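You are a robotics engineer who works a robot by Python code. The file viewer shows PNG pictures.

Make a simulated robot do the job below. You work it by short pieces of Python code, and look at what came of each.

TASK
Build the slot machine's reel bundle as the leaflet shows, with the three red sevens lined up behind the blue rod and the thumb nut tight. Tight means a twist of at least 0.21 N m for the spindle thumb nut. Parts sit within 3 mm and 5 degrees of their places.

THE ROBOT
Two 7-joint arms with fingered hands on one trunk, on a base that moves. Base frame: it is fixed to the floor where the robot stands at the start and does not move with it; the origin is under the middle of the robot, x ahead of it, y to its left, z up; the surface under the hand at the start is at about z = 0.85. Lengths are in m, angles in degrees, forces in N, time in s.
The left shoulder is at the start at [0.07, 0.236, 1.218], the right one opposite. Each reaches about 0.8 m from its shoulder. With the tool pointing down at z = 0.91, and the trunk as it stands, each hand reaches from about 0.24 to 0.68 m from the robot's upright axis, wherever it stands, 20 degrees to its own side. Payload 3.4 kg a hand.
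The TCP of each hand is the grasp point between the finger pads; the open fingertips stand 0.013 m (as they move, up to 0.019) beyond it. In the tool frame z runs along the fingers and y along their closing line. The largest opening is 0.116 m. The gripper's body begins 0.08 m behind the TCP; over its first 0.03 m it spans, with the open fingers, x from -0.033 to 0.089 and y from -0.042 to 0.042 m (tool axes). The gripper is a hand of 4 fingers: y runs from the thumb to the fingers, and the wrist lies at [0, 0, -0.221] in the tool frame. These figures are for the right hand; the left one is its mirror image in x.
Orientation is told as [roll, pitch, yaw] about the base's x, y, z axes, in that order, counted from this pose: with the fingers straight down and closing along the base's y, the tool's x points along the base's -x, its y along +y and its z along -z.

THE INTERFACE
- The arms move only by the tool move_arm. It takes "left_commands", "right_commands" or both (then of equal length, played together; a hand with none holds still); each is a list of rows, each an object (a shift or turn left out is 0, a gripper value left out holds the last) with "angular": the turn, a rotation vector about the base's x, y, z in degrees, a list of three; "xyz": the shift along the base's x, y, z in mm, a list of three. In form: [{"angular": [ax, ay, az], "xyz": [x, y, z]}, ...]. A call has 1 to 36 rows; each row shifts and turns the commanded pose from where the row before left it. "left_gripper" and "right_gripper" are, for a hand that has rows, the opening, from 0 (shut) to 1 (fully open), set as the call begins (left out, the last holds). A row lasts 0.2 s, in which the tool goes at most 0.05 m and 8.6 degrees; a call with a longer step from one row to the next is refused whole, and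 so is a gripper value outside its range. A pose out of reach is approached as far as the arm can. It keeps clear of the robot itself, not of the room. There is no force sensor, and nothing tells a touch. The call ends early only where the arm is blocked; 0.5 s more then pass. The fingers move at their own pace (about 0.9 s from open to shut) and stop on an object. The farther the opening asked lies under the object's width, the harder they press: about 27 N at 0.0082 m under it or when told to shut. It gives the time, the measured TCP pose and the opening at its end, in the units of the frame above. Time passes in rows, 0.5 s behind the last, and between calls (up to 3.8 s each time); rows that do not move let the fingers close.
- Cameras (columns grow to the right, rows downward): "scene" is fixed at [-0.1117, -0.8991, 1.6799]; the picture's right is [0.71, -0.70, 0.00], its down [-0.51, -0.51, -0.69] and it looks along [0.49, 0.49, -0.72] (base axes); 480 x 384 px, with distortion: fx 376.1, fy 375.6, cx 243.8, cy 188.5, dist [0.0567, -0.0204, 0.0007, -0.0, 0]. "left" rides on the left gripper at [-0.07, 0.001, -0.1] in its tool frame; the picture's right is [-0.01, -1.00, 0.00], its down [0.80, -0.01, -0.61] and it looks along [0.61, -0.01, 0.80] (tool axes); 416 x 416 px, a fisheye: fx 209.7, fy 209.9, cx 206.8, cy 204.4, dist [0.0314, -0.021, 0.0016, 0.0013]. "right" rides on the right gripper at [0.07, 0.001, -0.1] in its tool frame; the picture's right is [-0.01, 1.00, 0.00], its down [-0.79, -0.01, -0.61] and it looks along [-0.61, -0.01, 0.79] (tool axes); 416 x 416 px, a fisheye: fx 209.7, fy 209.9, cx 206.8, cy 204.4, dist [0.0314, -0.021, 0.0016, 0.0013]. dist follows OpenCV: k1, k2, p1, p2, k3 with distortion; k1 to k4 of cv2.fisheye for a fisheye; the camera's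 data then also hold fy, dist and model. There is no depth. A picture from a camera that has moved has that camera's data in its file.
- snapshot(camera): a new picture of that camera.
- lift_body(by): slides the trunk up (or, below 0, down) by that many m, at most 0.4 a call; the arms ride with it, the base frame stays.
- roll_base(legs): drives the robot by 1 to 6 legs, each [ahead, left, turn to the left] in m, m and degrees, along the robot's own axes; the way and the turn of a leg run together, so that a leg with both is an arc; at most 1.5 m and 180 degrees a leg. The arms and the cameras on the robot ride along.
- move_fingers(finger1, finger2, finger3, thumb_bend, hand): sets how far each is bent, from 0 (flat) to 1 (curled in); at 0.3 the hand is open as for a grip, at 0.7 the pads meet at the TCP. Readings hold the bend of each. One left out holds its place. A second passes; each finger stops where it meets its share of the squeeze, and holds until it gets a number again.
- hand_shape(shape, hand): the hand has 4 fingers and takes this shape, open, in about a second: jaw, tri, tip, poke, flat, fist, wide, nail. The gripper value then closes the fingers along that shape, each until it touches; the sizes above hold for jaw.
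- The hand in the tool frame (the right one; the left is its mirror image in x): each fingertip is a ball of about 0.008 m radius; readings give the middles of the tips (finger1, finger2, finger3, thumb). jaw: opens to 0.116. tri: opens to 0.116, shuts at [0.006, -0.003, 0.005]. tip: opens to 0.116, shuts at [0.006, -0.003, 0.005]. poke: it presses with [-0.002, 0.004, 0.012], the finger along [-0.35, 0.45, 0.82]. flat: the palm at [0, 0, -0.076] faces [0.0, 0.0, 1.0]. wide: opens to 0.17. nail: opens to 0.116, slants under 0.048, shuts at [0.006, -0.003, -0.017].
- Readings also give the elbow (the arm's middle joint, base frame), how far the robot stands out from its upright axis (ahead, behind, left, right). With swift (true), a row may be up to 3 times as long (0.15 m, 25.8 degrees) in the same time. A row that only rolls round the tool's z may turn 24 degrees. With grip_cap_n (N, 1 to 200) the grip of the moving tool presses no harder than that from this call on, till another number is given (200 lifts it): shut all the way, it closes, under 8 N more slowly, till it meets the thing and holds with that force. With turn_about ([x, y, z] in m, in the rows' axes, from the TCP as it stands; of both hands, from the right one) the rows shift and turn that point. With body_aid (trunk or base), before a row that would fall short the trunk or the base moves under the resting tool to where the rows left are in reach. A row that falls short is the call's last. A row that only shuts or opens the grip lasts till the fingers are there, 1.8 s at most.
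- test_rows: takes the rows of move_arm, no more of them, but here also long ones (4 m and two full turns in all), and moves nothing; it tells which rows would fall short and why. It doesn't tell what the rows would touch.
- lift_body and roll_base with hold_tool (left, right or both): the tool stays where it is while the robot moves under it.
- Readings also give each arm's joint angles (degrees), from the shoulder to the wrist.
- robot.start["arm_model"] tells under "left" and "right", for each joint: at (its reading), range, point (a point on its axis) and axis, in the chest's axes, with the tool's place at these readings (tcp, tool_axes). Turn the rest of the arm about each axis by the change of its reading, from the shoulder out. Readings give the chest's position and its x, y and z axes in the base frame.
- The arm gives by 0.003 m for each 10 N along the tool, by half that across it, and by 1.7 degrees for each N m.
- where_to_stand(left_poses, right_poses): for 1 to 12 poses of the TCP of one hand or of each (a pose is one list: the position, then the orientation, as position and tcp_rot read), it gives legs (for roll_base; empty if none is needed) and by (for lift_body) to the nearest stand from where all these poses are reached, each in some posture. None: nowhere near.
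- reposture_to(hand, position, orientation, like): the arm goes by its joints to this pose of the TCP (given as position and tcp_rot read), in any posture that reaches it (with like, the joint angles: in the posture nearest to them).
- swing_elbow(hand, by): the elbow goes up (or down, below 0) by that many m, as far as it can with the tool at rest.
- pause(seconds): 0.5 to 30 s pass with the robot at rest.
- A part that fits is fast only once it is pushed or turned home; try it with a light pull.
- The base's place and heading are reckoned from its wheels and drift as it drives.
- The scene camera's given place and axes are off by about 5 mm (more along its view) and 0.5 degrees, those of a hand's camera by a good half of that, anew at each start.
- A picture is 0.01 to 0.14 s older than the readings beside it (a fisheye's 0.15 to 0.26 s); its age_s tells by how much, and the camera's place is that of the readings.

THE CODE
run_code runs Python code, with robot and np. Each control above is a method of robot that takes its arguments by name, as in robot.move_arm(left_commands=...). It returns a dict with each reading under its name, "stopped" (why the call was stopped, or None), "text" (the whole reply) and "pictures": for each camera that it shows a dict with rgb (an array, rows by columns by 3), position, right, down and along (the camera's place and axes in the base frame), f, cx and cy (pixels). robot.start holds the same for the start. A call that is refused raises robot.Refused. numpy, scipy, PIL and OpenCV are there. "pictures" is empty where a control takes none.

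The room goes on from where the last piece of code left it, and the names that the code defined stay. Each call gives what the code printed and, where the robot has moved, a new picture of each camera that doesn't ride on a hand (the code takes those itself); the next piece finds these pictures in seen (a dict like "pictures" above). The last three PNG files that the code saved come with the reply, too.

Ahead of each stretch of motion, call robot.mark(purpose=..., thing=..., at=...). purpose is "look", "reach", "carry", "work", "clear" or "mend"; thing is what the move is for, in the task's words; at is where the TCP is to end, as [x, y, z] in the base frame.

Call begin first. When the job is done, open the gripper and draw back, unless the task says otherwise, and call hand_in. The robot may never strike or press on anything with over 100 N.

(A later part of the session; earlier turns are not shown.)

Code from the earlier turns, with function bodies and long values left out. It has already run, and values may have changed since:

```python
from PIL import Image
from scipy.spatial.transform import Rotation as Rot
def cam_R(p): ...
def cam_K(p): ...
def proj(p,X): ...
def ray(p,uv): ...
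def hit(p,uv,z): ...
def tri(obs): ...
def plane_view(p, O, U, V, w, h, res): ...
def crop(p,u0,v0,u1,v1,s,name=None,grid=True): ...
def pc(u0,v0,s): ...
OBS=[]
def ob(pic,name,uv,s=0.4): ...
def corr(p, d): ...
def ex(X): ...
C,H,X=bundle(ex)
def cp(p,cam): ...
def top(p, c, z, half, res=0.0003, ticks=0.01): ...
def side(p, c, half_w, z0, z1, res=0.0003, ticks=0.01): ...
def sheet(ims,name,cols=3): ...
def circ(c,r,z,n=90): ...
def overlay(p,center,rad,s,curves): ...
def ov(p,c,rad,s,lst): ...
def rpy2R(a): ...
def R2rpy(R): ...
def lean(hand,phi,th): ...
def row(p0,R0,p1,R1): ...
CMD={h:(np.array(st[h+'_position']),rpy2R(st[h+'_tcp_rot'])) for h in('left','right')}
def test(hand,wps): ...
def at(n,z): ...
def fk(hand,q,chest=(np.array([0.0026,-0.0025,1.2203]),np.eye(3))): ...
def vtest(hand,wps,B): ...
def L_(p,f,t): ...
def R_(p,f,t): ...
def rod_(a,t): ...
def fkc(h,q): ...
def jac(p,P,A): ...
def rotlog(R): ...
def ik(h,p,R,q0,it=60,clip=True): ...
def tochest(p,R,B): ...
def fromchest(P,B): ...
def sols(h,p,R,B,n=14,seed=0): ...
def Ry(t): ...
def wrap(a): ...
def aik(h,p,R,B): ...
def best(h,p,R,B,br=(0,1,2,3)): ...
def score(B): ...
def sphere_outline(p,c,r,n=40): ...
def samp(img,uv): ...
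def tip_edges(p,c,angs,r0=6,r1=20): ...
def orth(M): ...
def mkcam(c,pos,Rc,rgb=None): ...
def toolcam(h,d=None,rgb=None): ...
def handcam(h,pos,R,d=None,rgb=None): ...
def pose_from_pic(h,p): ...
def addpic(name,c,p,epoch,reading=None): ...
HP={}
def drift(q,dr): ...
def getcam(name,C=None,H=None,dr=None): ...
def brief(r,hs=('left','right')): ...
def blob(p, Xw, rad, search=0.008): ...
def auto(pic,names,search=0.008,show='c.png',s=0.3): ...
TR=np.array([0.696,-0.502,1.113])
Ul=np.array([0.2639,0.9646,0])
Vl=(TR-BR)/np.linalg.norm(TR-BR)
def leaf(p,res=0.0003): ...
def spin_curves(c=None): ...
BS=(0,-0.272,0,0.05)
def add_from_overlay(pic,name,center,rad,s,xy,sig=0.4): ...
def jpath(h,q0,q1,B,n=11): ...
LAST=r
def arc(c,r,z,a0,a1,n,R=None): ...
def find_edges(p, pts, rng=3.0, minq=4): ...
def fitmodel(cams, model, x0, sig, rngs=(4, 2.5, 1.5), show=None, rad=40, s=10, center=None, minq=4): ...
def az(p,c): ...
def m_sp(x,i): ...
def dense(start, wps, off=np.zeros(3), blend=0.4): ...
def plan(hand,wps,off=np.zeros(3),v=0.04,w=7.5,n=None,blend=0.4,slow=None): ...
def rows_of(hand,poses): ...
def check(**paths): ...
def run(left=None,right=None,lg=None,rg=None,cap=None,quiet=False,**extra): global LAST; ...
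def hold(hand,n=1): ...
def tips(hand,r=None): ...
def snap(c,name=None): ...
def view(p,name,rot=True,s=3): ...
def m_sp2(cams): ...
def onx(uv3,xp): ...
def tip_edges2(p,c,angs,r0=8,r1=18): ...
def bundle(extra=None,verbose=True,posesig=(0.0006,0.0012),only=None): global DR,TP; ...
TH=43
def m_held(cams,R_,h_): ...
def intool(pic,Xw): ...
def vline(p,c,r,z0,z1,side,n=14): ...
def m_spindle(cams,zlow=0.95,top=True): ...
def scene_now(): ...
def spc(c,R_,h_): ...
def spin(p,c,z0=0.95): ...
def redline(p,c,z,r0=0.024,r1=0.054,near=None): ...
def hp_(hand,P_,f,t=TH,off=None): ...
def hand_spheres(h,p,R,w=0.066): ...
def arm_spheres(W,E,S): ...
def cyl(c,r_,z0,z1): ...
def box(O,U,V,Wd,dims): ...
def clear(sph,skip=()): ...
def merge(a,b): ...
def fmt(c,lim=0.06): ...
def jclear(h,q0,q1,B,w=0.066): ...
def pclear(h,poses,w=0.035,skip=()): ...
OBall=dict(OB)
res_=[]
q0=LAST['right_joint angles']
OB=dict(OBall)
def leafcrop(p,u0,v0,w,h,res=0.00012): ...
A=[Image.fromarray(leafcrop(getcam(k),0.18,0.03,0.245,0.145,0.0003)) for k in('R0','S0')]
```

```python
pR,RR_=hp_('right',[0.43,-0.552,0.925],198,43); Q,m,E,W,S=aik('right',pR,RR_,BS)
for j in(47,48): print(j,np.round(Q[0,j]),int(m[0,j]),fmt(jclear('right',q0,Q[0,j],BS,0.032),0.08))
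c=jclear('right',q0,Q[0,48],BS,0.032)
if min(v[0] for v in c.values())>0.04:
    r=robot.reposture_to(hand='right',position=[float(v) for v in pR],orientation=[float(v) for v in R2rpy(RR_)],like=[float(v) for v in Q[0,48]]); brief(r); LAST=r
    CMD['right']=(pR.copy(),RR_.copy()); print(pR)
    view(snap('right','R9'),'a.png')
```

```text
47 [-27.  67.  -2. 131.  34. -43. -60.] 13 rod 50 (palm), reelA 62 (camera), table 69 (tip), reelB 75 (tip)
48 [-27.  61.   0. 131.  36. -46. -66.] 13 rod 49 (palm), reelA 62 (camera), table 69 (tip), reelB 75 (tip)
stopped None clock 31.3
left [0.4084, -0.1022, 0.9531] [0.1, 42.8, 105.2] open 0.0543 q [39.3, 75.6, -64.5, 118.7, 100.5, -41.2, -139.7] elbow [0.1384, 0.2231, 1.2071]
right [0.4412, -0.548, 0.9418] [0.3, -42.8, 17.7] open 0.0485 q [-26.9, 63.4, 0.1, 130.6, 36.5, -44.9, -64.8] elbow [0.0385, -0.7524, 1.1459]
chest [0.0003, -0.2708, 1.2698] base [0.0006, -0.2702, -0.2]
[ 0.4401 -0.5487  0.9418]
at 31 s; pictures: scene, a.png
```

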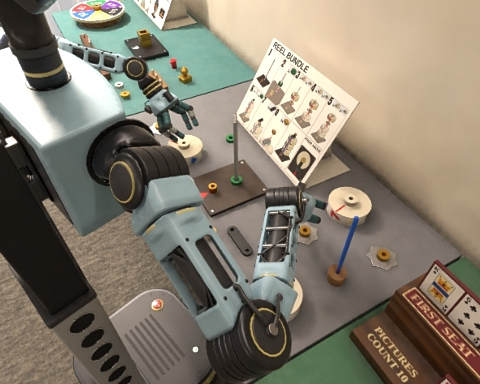

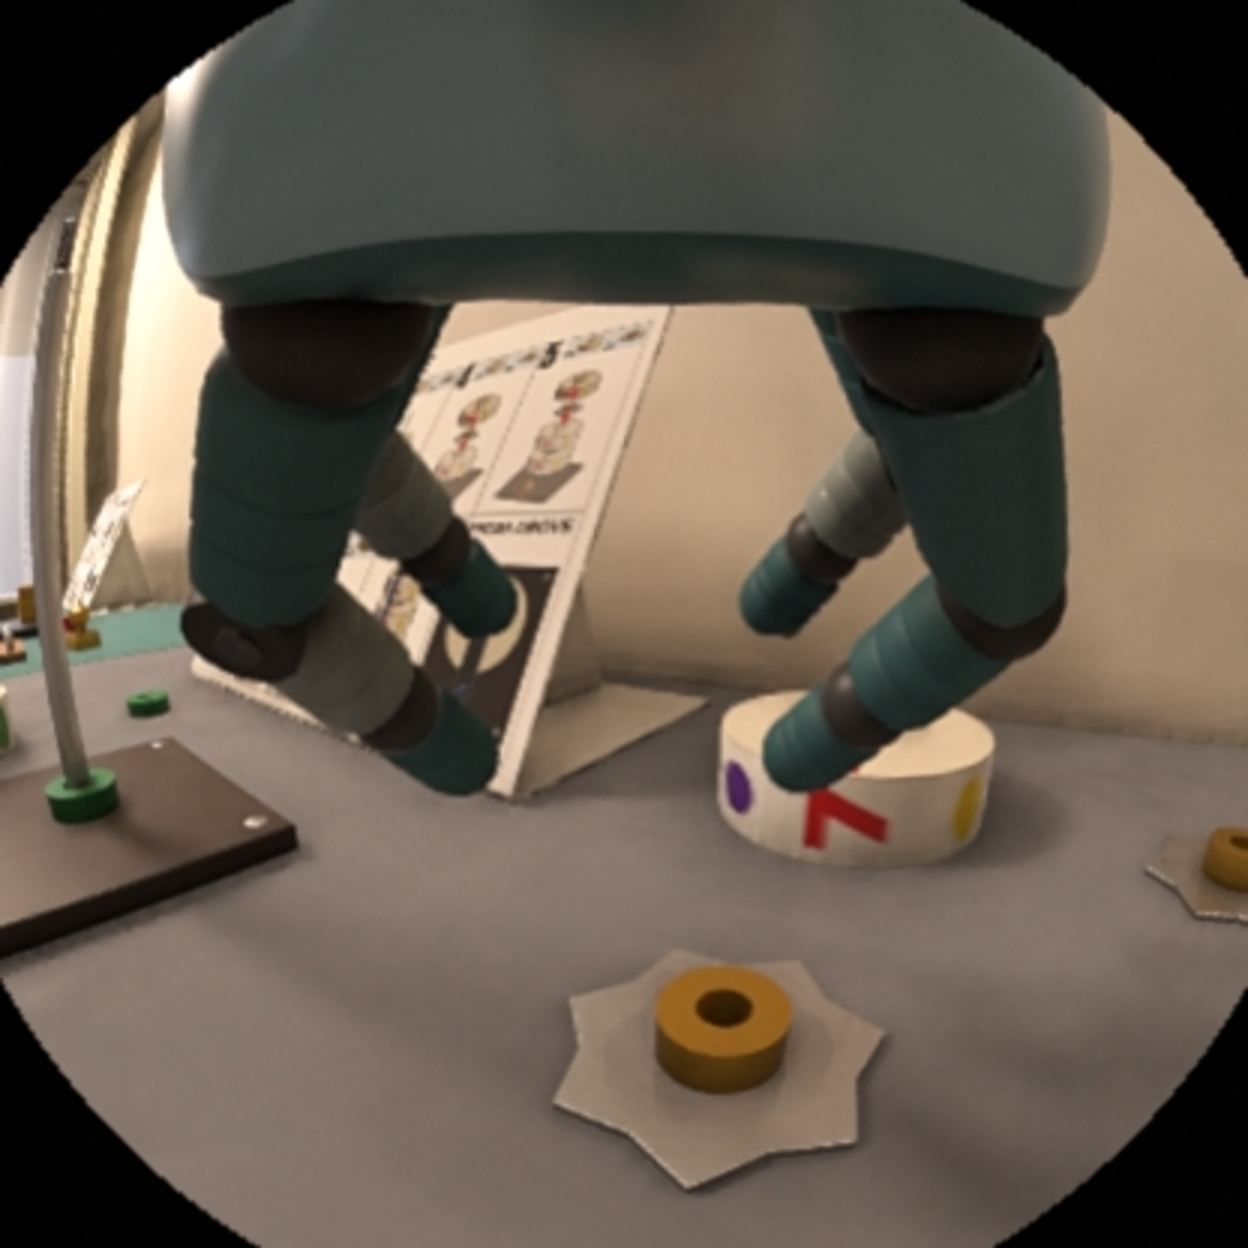

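```python
R9=getcam('R9'); L8=getcam('L8')
def star_edges(c,ph,ro,ri,z,n=6,R=None,keep=None):
    out=[]
    for k in range(7):
        for s_ in(1,-1):
            a0=np.radians(ph+k*360/7); a1=a0+s_*np.pi/7
            if keep is not None and not keep(np.degrees((a0+a1)/2)): continue
            A=np.array([ro*np.cos(a0),ro*np.sin(a0),z]); Bq=np.array([ri*np.cos(a1),ri*np.sin(a1),z]); t=np.linspace(0.15,0.85,n)[:,None]
            L=A*(1-t)+Bq*t; out.append(np.array(c)+(L if R is None else L@R.T))
    return out
def starphase(p,c,z):
    res=0.0005; half=0.045
    im=plane_view(p,[c[0]+half,c[1]+half,z],[0,-1,0],[-1,0,0],2*half,2*half,res).astype(float).mean(2)
    yy,xx=np.mgrid[:im.shape[0],:im.shape[1]]; dx=half-yy*res; dy=half-xx*res; rr=np.hypot(dx,dy); an=np.arctan2(dy,dx)
    mk=(rr>0.032)&(rr<0.037); sg=np.sign(np.median(im[(rr>0.024)&(rr<0.029)])-np.median(im[(rr>0.041)&(rr<0.044)]))
    return np.degrees(np.angle((sg*(im[mk]-im[mk].mean())*np.exp(7j*an[mk])).sum()))/7%(360/7)
print([starphase(getcam(k),X['star1'],0.853) for k in('R0','R1','L1','R9')],[starphase(getcam(k),X['star2'],0.853) for k in('R1','S0')],[starphase(getcam(k),X['star3'],0.853) for k in('L0','L1')])
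def m_star(cams):
    def f(x,i):
        c=x[:3]; a=az(cams[i],c)
        return [arc(c,x[3],0,0,355,50),arc(c,x[3],-x[4],a-70,a+70,20),arc(c,x[5],0,0,350,24)]+star_edges(c,x[6],x[7],x[8],-x[4])
    return f
xs1,sd,ims=fitmodel([R9],m_star([R9]),list(X['star1'])+[0.015,0.012,0.0065,starphase(R9,X['star1'],0.853),0.039,0.031],[.001,.001,.003,.002,.003,.001,5,.003,.003],rngs=(5,3,1.5),rad=64,s=7); print(xs1,sd)
def m_reel(cams):
    def f(x,i):
        c=x[:3]; a=az(cams[i],c)
        return [arc(c,x[3],0,0,355,50),arc(c,x[3],-x[4],a-70,a+70,20),arc(c,x[5],0,0,350,24),arc(c,x[6],-x[4],a+50,a+310,60)]
    return f
xr,sd,ims2=fitmodel([L8],m_reel([L8]),list(X['reelC'])+[0.019,0.013,0.0065,0.059],[.001,.001,.003,.002,.003,.001,.002],rngs=(5,3,1.5),rad=104,s=4); print(xr,sd)
sheet(ims+ims2,'a.png',2)
ob('R9','star1',proj(R9,xs1[:3])[0],0.3); ob('L8','reelC',proj(L8,xr[:3])[0],0.3)
ims=auto('R9',['sFR','sFL'],0.012,None)+auto('L8',['sFL','sNL'],0.012,None)+auto('L6',['sFL','sFR'],0.01,None); sheet(ims,'b.png',6)
```

```text
[np.float64(28.603934164016167), np.float64(28.743648196954755), np.float64(28.40183342827481), np.float64(27.43930309540244)] [np.float64(24.053613116904085), np.float64(23.32805959385829)] [np.float64(31.93779049971047), np.float64(31.92083758464385)]
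[ 0.4337 -0.5721  0.8649  0.0151  0.0134  0.0063 28.5998  0.0408  0.0326] [0.001  0.0001 0.0009 0.0001 0.0001 0.0001 0.1287 0.0004 0.0003]
[ 0.4053 -0.0932  0.8986  0.0183  0.0143  0.0064  0.0591] [0.0002 0.0009 0.0007 0.0002 0.0002 0.0001 0.0005]
at 31 s; pictures: a.png, b.png
```

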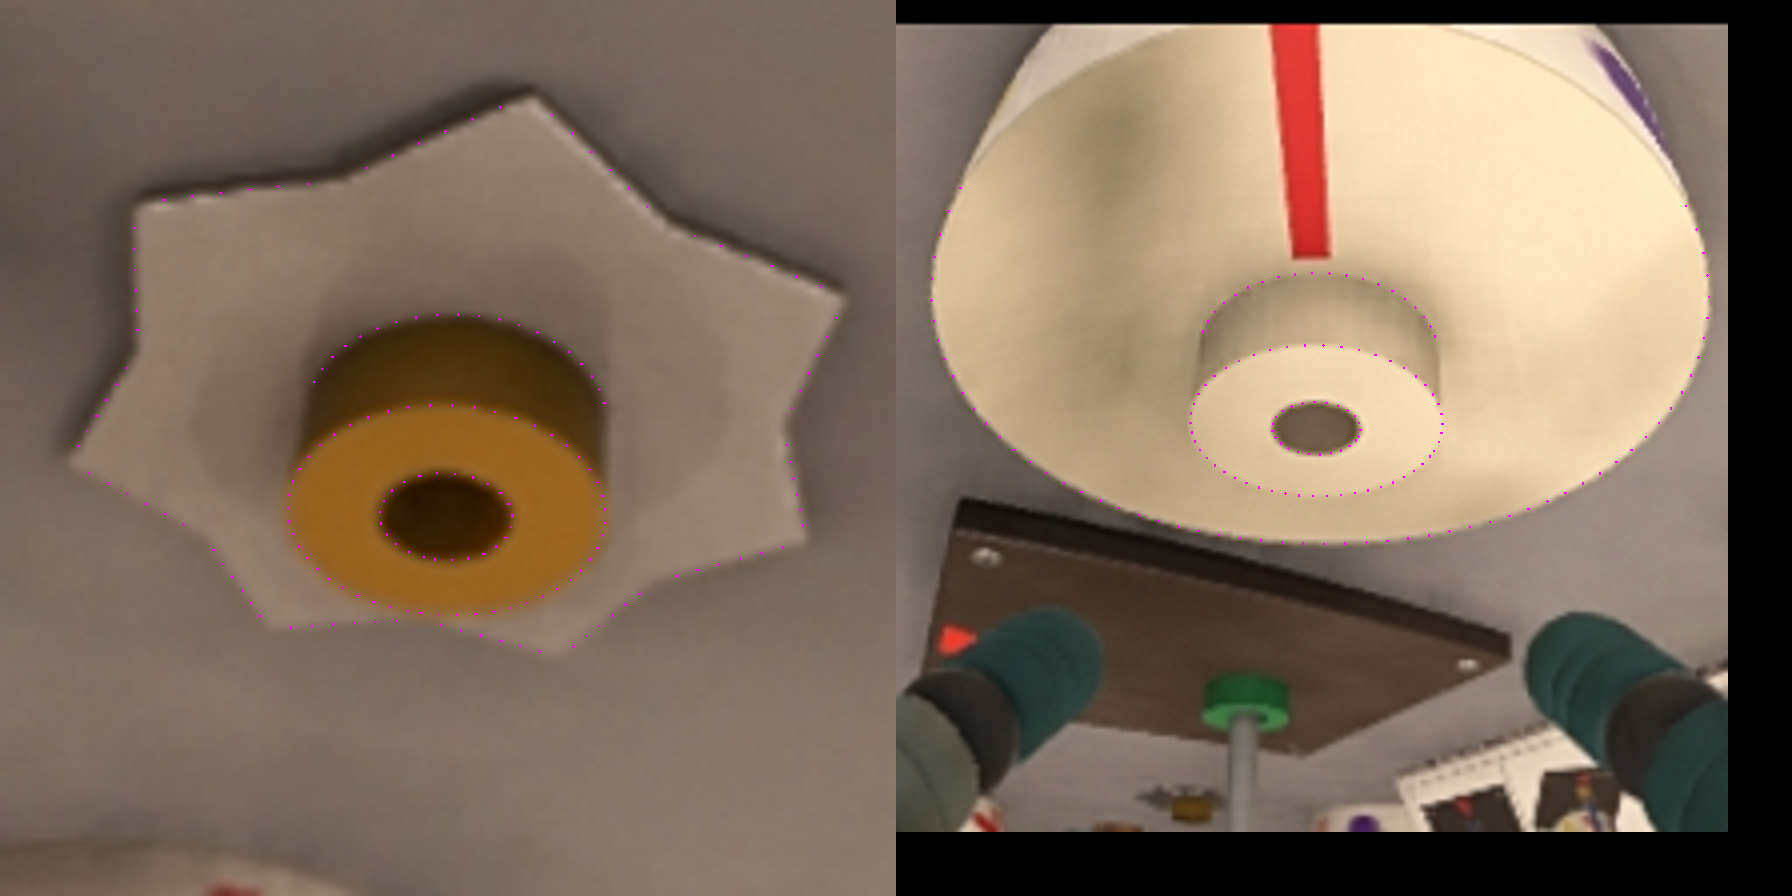

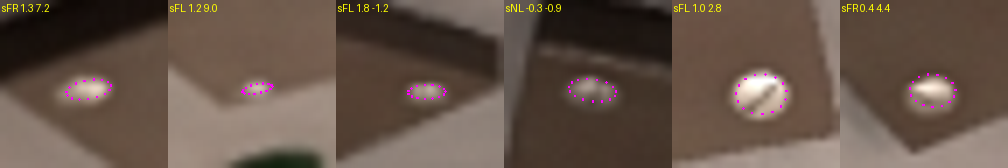

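```python
bundle(ex,posesig=(0.0012,0.0025),only=['g1','tip','shoulder','sFL','sFR','star1','star2','star3','reelA','reelB','reelC','sock'])
print({k:(np.round(v[:3]*1000,1).tolist(),np.round(np.degrees(v[3:]),2).tolist()) for k,v in HP.items()})
R9=getcam('R9')
xs1,sd,ims=fitmodel([R9],m_star([R9]),list(X['star1'])+[0.015,0.0133,0.0063,28.6,0.0405,0.0325],[.0005,.001,.003,.002,.003,.001,5,.003,.003],rngs=(5,3,1.5),rad=64,s=7); print(xs1,sd)
def via_cmd(hand,pic,Xw): return CMD[hand][0]+CMD[hand][1]@intool(pic,Xw)
print(via_cmd('right','R9',xs1[:3]))
```

```text
scene [-1.5  1.5  4.3] [-0.27 -0.27 -0.36] sd [2.8 2.7 2.9]
left [ 4.  -0.2  8.5] [-0.23  0.1  -0.02] sd [0.3 0.7 0.9]
right [ 0.8 -0.4 -0.7] [-0.15 -0.16 -0.14] sd [0.4 0.8 1. ]
drift [-0.6 -1.6] -0.11 tips [ 7.7  0.8  0.   2.3  0.2 -0.1]
L5 [-0.1 -0.6  0.2] [-0.04  0.01 -0.01]
L6 [-0.9 -1.   1.1] [-0.1   0.04  0.03]
L8 [-0.3 -0.3 -0.7] [ 0.01 -0.02 -0.02]
R9 [ 1.  -1.2 -1.3] [-0.03 -0.02 -0.11]
g1 [ 0.5631 -0.142   0.8597] [0.8 0.8 1.1] 6 0.1 L2
reelA [ 0.2362 -0.6491  0.8986] [1.2 1.1 1.1] 4 0.2 L0
reelB [ 0.5872 -0.605   0.8986] [1.1 1.  1.1] 4 0.1 S0
reelC [ 0.4047 -0.0925  0.8987] [0.8 0.8 1. ] 5 0.2 R1
sFL [ 0.5029 -0.2594  0.8602] [0.8 0.7 1.1] 7 0.2 R9
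sFR [ 0.4671 -0.3906  0.8602] [0.8 0.7 1.1] 8 0.3 R0
shoulder [ 0.4294 -0.3109  1.0835] [0.8 0.8 1.8] 3 0.6 L0
sock [ 0.354  -0.2898  0.8827] [0.8 0.7 1.3] 5 0.1 R1
star1 [ 0.4339 -0.5733  0.8644] [1.  0.8 1.1] 6 0.1 L1
star2 [ 0.5177 -0.7596  0.8644] [1.3 1.2 1.2] 4 0.1 R0
star3 [0.4264 0.0795 0.8644] [1.1 1.1 1.2] 3 0.1 R0
tip [ 0.4294 -0.3109  1.1106] [0.7 0.8 1.3] 5 1.3 L0
{'L0': ([0.1, -0.6, 0.2], [-0.01, -0.04, -0.03]), 'R0': ([-0.0, 0.5, 0.3], [0.09, 0.03, 0.02]), 'L1': ([-0.8, 0.9, 0.9], [-0.09, 0.03, -0.06]), 'R1': ([0.8, 1.3, -0.4], [-0.03, -0.05, 0.0]), 'L2': ([0.9, 0.6, -0.6], [0.02, -0.01, 0.06]), 'L3': ([-0.6, 0.4, 0.4], [-0.02, 0.01, -0.02]), 'L5': ([-0.1, -0.6, 0.2], [-0.04, 0.01, -0.01]), 'L6': ([-0.9, -1.0, 1.1], [-0.1, 0.04, 0.03]), 'L8': ([-0.3, -0.3, -0.7], [0.01, -0.02, -0.02]), 'R9': ([1.0, -1.2, -1.3], [-0.03, -0.02, -0.11])}
[ 0.4339 -0.5733  0.8644  0.015   0.0132  0.0062 28.537   0.0404  0.0322] [0.0005 0.0001 0.0005 0.0001 0.0001 0.0001 0.1298 0.0002 0.0002]
[ 0.4328 -0.5723  0.8661]
at 31 s; pictures: none, as the robot has not moved
```

```python
cS=via_cmd('right','R9',xs1[:3]); offR=np.array([0.0192,-0.0003,0.005])
RP=lean('right',195,TH)
ps=plan('right',[(cS+[0,0,0.02],RP),(cS+[0,0,-0.004],RP)],offR,v=0.016,slow=((0,0.016),(0.005,0.007)))
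print(pclear('right',ps,0.032))
r=run(right=ps)
r=run(right=hold('right',4),rg=0.15,cap=16); print(tips('right'),r['right_bend'])
view(snap('right','R10'),'a.png'); R10=getcam('R10')
```

```text
table 4 (tip), reelA 23 (camera), reelB 52 (tip), holder 55 (finger)
right rows 7 err mm [ 0.2  0.5 -0.3] deg [ 0. -0. -0.] open 0.0485 q [-24.7, 57.4, -7.4, 120.3, 29.8, -37.7, -66.6] chest z 1.2698
right rows 4 err mm [-0.   0.4 -0.2] deg [0.  0.2 0.2] open 0.0218 q [-24.7, 57.4, -7.4, 120.4, 29.9, -37.7, -66.5] chest z 1.2698
[[ 0.0189  0.0202  0.0039]
 [-0.0188  0.0088  0.0001]
 [-0.0182 -0.0093  0.0007]
 [ 0.0194 -0.0188  0.0038]] [0.61, 0.7, 0.7, 0.62]
at 34 s; pictures: scene, a.png
```

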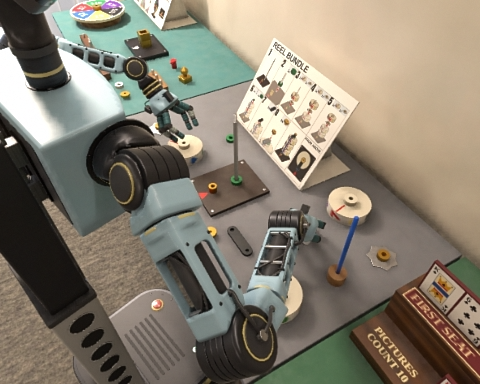

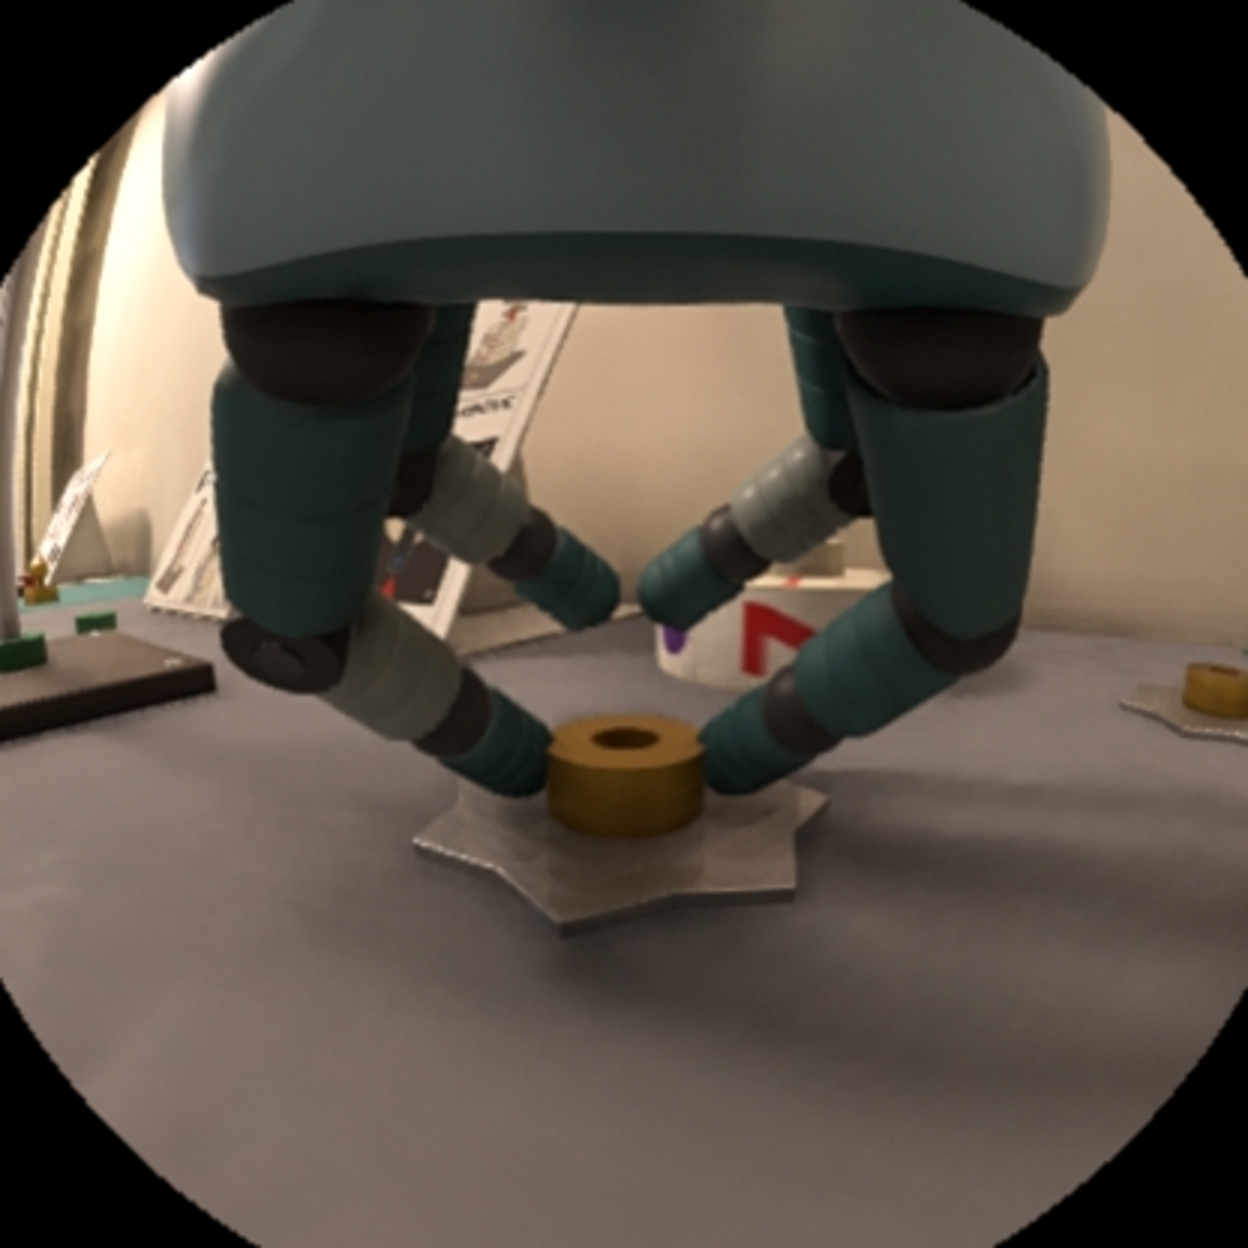

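```python
def m_star6(cams):
    def f(x,i):
        c=x[:3]; a=az(cams[i],c); Rt=Rot.from_rotvec([x[3],x[4],0]).as_matrix()
        return [arc(c,0.015,0,a-75,a+75,30,Rt),arc(c,0.015,0,a+125,a+235,20,Rt),arc(c,0.015,-0.0132,a-70,a+70,20,Rt),arc(c,0.0062,0,0,350,20,Rt)]+star_edges(c,x[5],0.0404,0.0322,-0.0132,6,Rt,lambda b:abs(wrap(b-a))<100)
    return f
def fit_star(pic,c0,ph0,show='b.png'):
    p=getcam(pic)
    x,sd,ims=fitmodel([p],m_star6([p]),list(c0)+[0,0,ph0],[.004,.004,.003,.08,.08,6],rngs=(5,3,1.5),rad=76,s=6,show=show)
    print('star',x[:3],'tilt deg',np.round(np.degrees(x[3:5]),1),'phase %.1f'%x[5],'sd',sd[:3],'tool',intool(pic,x[:3])); return x
xs=fit_star('R10',cS,28.5); heldR=intool('R10',xs[:3])
SPT=X['tip'].copy()
PH1=195+(48.9-51.43-xs[5]); print(PH1)
RS=lean('right',PH1,TH)
c0=CMD['right'][0]+CMD['right'][1]@heldR
ps=plan('right',[(c0+[0,0,0.045],CMD['right'][1]),([0.462,-0.47,1.02],lean('right',180,TH)),([0.455,-0.42,1.16],lean('right',170,TH)),([SPT[0],SPT[1],SPT[2]+0.016+0.016],RS)],heldR,v=0.045,slow=((0.008,0.008),(0.0,0.012)))
def partclear(poses,off,R_,h_,skip=()):
    c={}
    for p,R in poses:
        q=p+R@off; merge(c,clear([(q+[R_*np.cos(a),R_*np.sin(a),-dz],0,'part') for a in np.radians(range(0,360,20)) for dz in(0,h_)]+[(q-[0,0,h_],0,'part')],skip))
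    return fmt(c)
print(pclear('right',ps,0.02)); print(partclear(ps,heldR,0.04,0.016))
down=[([SPT[0],SPT[1],z]-RS@heldR,RS) for z in np.linspace(1.1,0.888,8)]
print(len(ps),check(right=ps+down))
```

```text
star [ 0.4329 -0.5708  0.866 ] tilt deg [-0.1 -0.4] phase 27.5 sd [0.0002 0.0001 0.0001] tool [0.0161 0.0011 0.0024]
164.99581263758205
table 8 (tip), spindle 20 (tip), reelA 23 (camera), holder 56 (finger), reelB 57 (tip)
table 4 (part), spindle 14 (part), reelB 59 (part)
14 every row is in reach
at 34 s; pictures: scene, b.png
```

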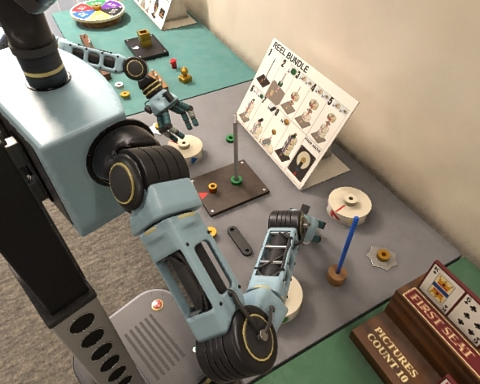

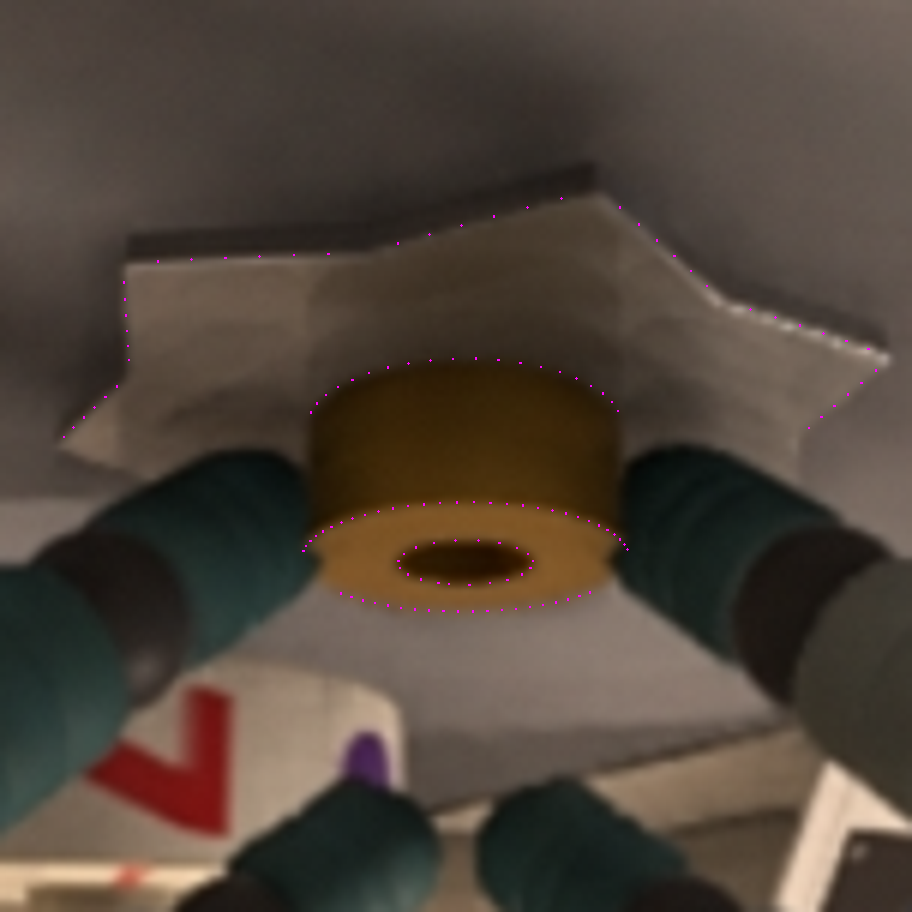

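```python
robot.mark(purpose='carry',thing='first star wheel',at=[float(v) for v in np.array([SPT[0],SPT[1],0.888])-RS@heldR])
r=run(right=ps); print(tips('right'),r['right_elbow'])
view(snap('right','R11'),'a.png'); view(snap('left','L11'),'b.png')
```

```text
right rows 14 err mm [0.  1.1 0.1] deg [-0.   0.1  0.1] open 0.0215 q [90.5, 20.1, -80.6, 123.7, 54.6, -115.0, 16.5] chest z 1.2686
[[ 0.0191  0.0199  0.0033]
 [-0.0193  0.006  -0.0004]
 [-0.0192 -0.0051 -0.0003]
 [ 0.0193 -0.0182  0.0041]] [0.3353, -0.5722, 1.2754]
at 39 s; pictures: scene, a.png, b.png
```

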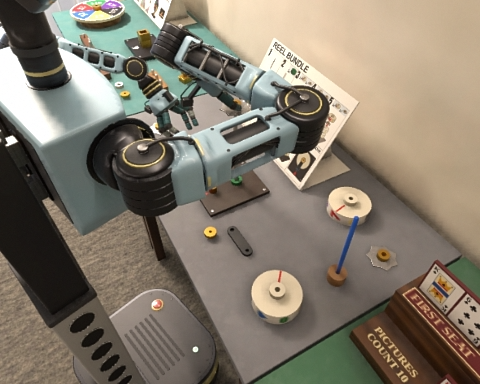

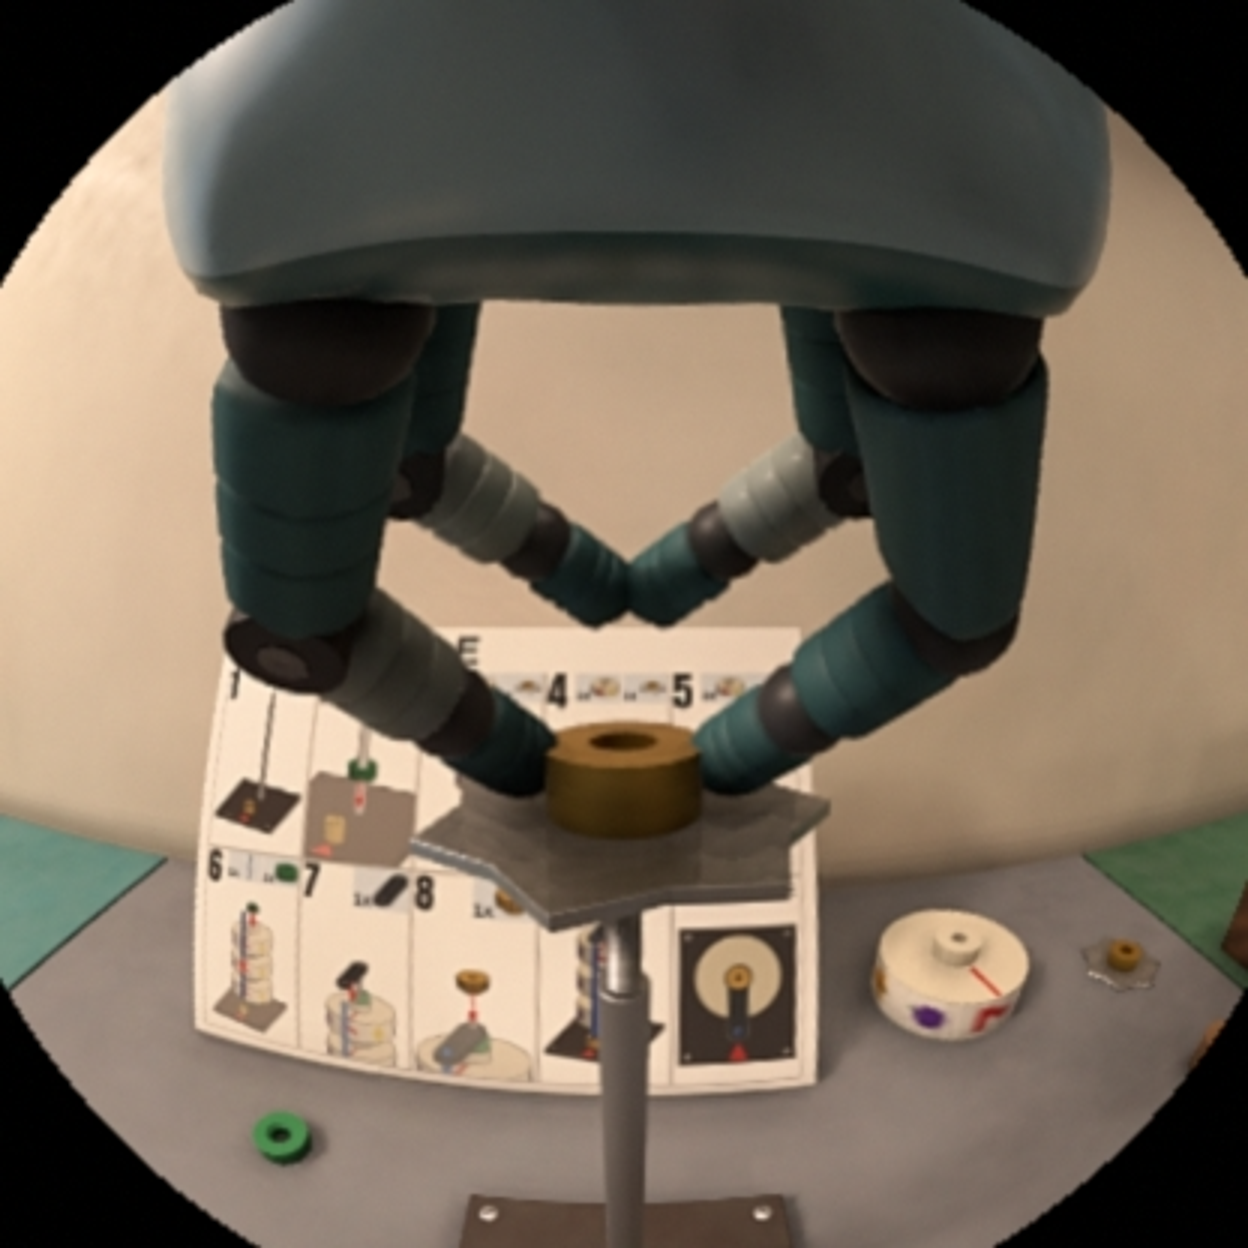

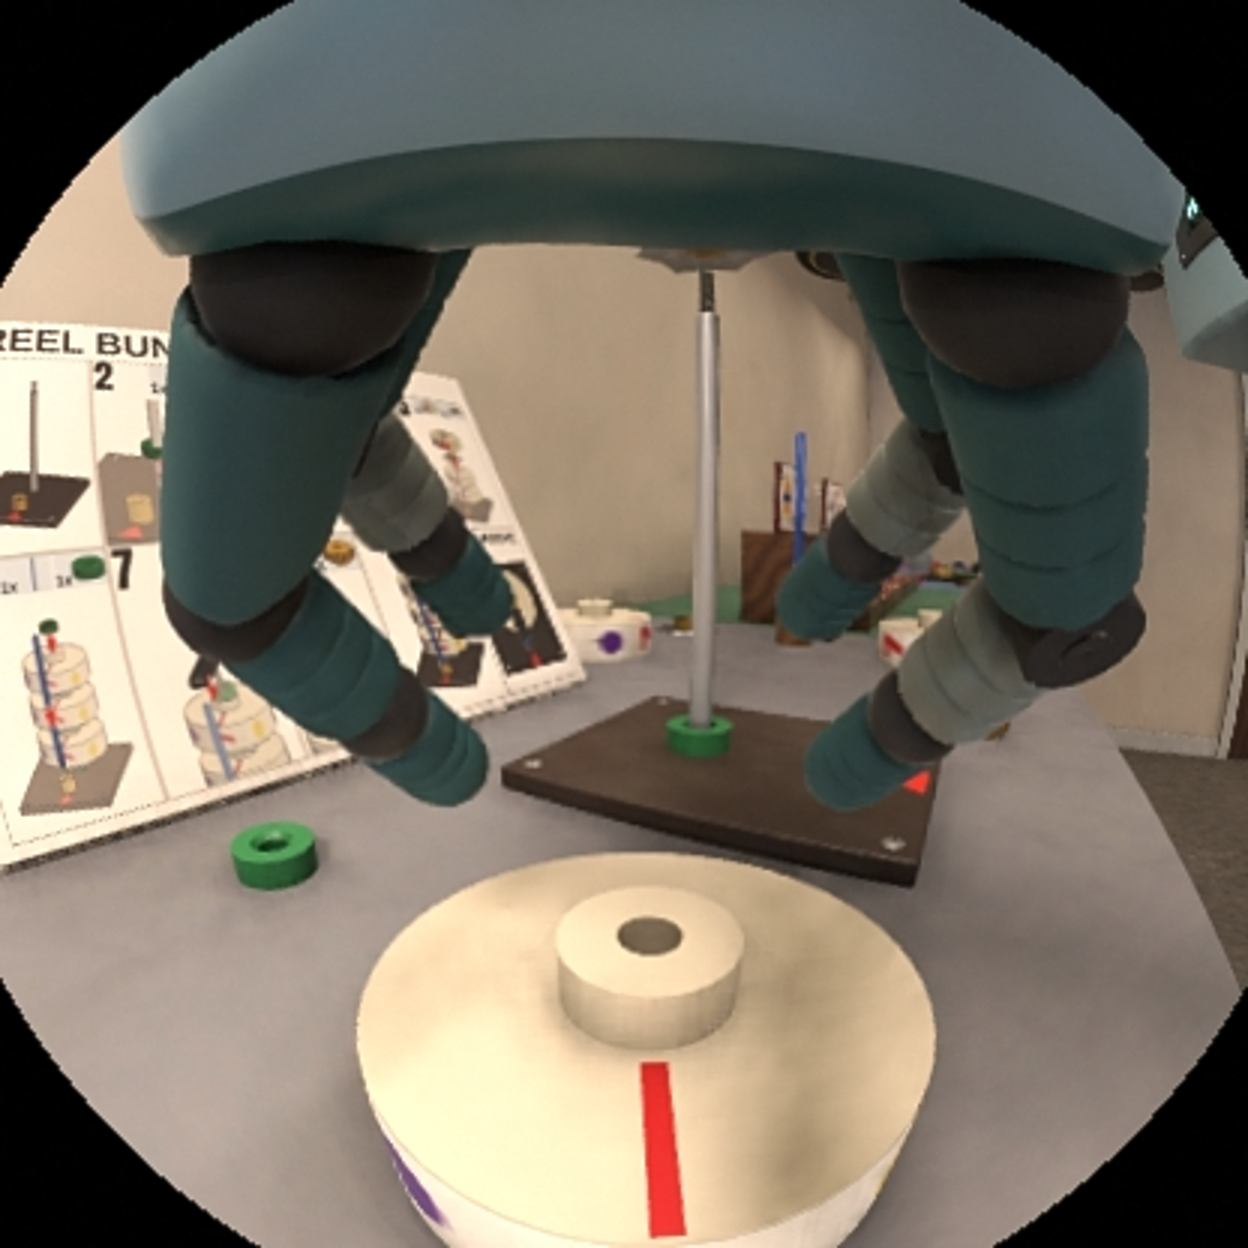

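```python
R11,L11=getcam('R11'),getcam('L11')
c1=CMD['right'][0]+CMD['right'][1]@heldR
xs=fit_star('R11',c1,48.9-51.43,None)
def fit_spindle(pic,z0,z1,c0=None,show=None):
    p=getcam(pic); c0=SPT if c0 is None else c0
    f=lambda x,i:[vline(p,[x[0],x[1]],x[2],z0,z1,s_,40) for s_ in(1,-1)]
    x,sd,ims=fitmodel([p],f,[c0[0],c0[1],0.006],[.002,.002,.0005],rngs=(4,2.5,1.5),rad=60,s=7,show=show)
    a=np.radians(az(p,x)); t=np.array([-np.sin(a),np.cos(a)])
    print(pic,'spindle',x,'az %.0f'%np.degrees(a)); return x,t
sx,t=fit_spindle('R11',0.98,1.078)
print('lateral star-spindle mm',(xs[:2]-sx[:2])@t*1000,t)
sl,tl=fit_spindle('L11',0.90,1.078)
auto('R11',['sFL','sFR'],0.008,None); print([(o[1],o[2]-proj(R11,X[o[1]])[0]) for o in OBS if o[0]=='R11'])
x_,sd,ims=fitmodel([R11],m_star6([R11]),xs,[.004,.004,.003,.08,.08,6],rngs=(1.5,),rad=76,s=6)
sheet(ims+[side(L11,sl,0.05,1.06,1.16,0.00012)],'a.png',2)
```

```text
star [ 0.4308 -0.3105  1.1412] tilt deg [0.6 3. ] phase -3.7 sd [0.0002 0.0001 0.0001] tool [0.0158 0.0013 0.0044]
R11 spindle [ 0.4297 -0.3101  0.0059] az 165
lateral star-spindle mm 0.15514202346198389 [-0.2593 -0.9658]
L11 spindle [ 0.428  -0.3111  0.0029] az 98
[('sFL', array([ 0.1897, -0.6513])), ('sFR', array([ 0.1148, -0.7681]))]
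at 39 s; pictures: a.png
```

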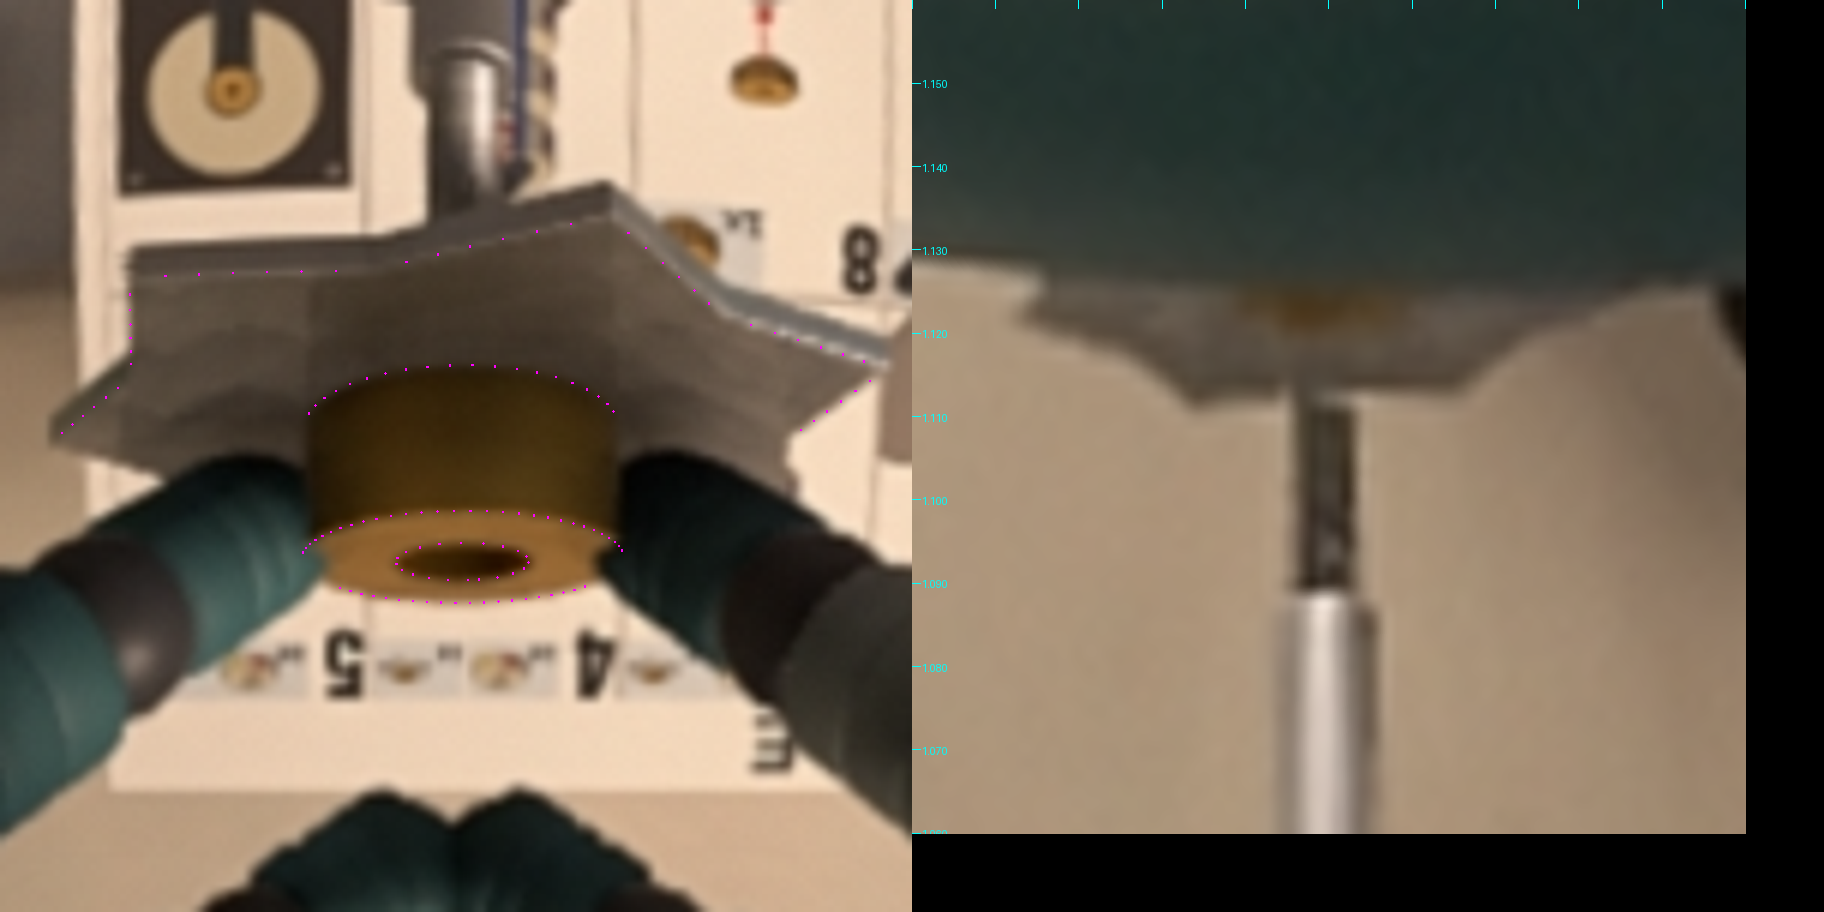

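```python
heldR=intool('R11',xs[:3])
Rt=Rot.from_rotvec([xs[3],xs[4],0]).as_matrix()
RS=Rot.from_euler('z',1.2,degrees=True).as_matrix()@Rt.T@CMD['right'][1]
aim=via_cmd('right','R11',[sx[0],sx[1],1.14])[:2]; print(aim,R2rpy(RS))
ZSH=1.0845
ps=plan('right',[([aim[0],aim[1],1.131],RS,0.1),([aim[0],aim[1],ZSH+0.016-0.006],RS)],heldR,v=0.012,w=2,slow=((0,0.01),(0.01,0.004)))
down=[([aim[0],aim[1],z]-RS@heldR,RS) for z in np.linspace(1.08,0.888,8)]
print(len(ps),check(right=ps+down))
r=run(right=ps); print(tips('right'))
view(snap('right','R12'),'a.png'); snap('left','L12')
xs=fit_star('R12',CMD['right'][0]+CMD['right'][1]@heldR,-2.5,None); sx,t=fit_spindle('R12',0.95,1.06)
print('lateral star-spindle mm',(xs[:2]-sx[:2])@t*1000)
sheet([side(getcam('R12'),sx,0.05,1.04,1.14,0.00012),side(getcam('L12'),sl,0.05,1.04,1.14,0.00012)],'b.png',2)
```

```text
[ 0.4299 -0.3106] [  0.299  -46.0923 -14.014 ]
9 every row is in reach
right rows 9 err mm [1.2 0.3 1. ] deg [ 0.2 -0.2 -0.1] open 0.0216 q [100.8, 20.1, -98.8, 126.7, 54.6, -102.6, 28.3] chest z 1.2682
[[ 0.0191  0.0199  0.0033]
 [-0.0193  0.006  -0.0004]
 [-0.0192 -0.0051 -0.0003]
 [ 0.0193 -0.0188  0.0042]]
star [ 0.4302 -0.3106  1.0949] tilt deg [ 0.8 -0.2] phase -2.6 sd [0.0002 0.0001 0.0001] tool [0.0158 0.0011 0.0041]
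R12 spindle [ 0.4297 -0.3097  0.0059] az 166
lateral star-spindle mm 0.7726629510350902
at 41 s; pictures: scene, a.png, b.png
```

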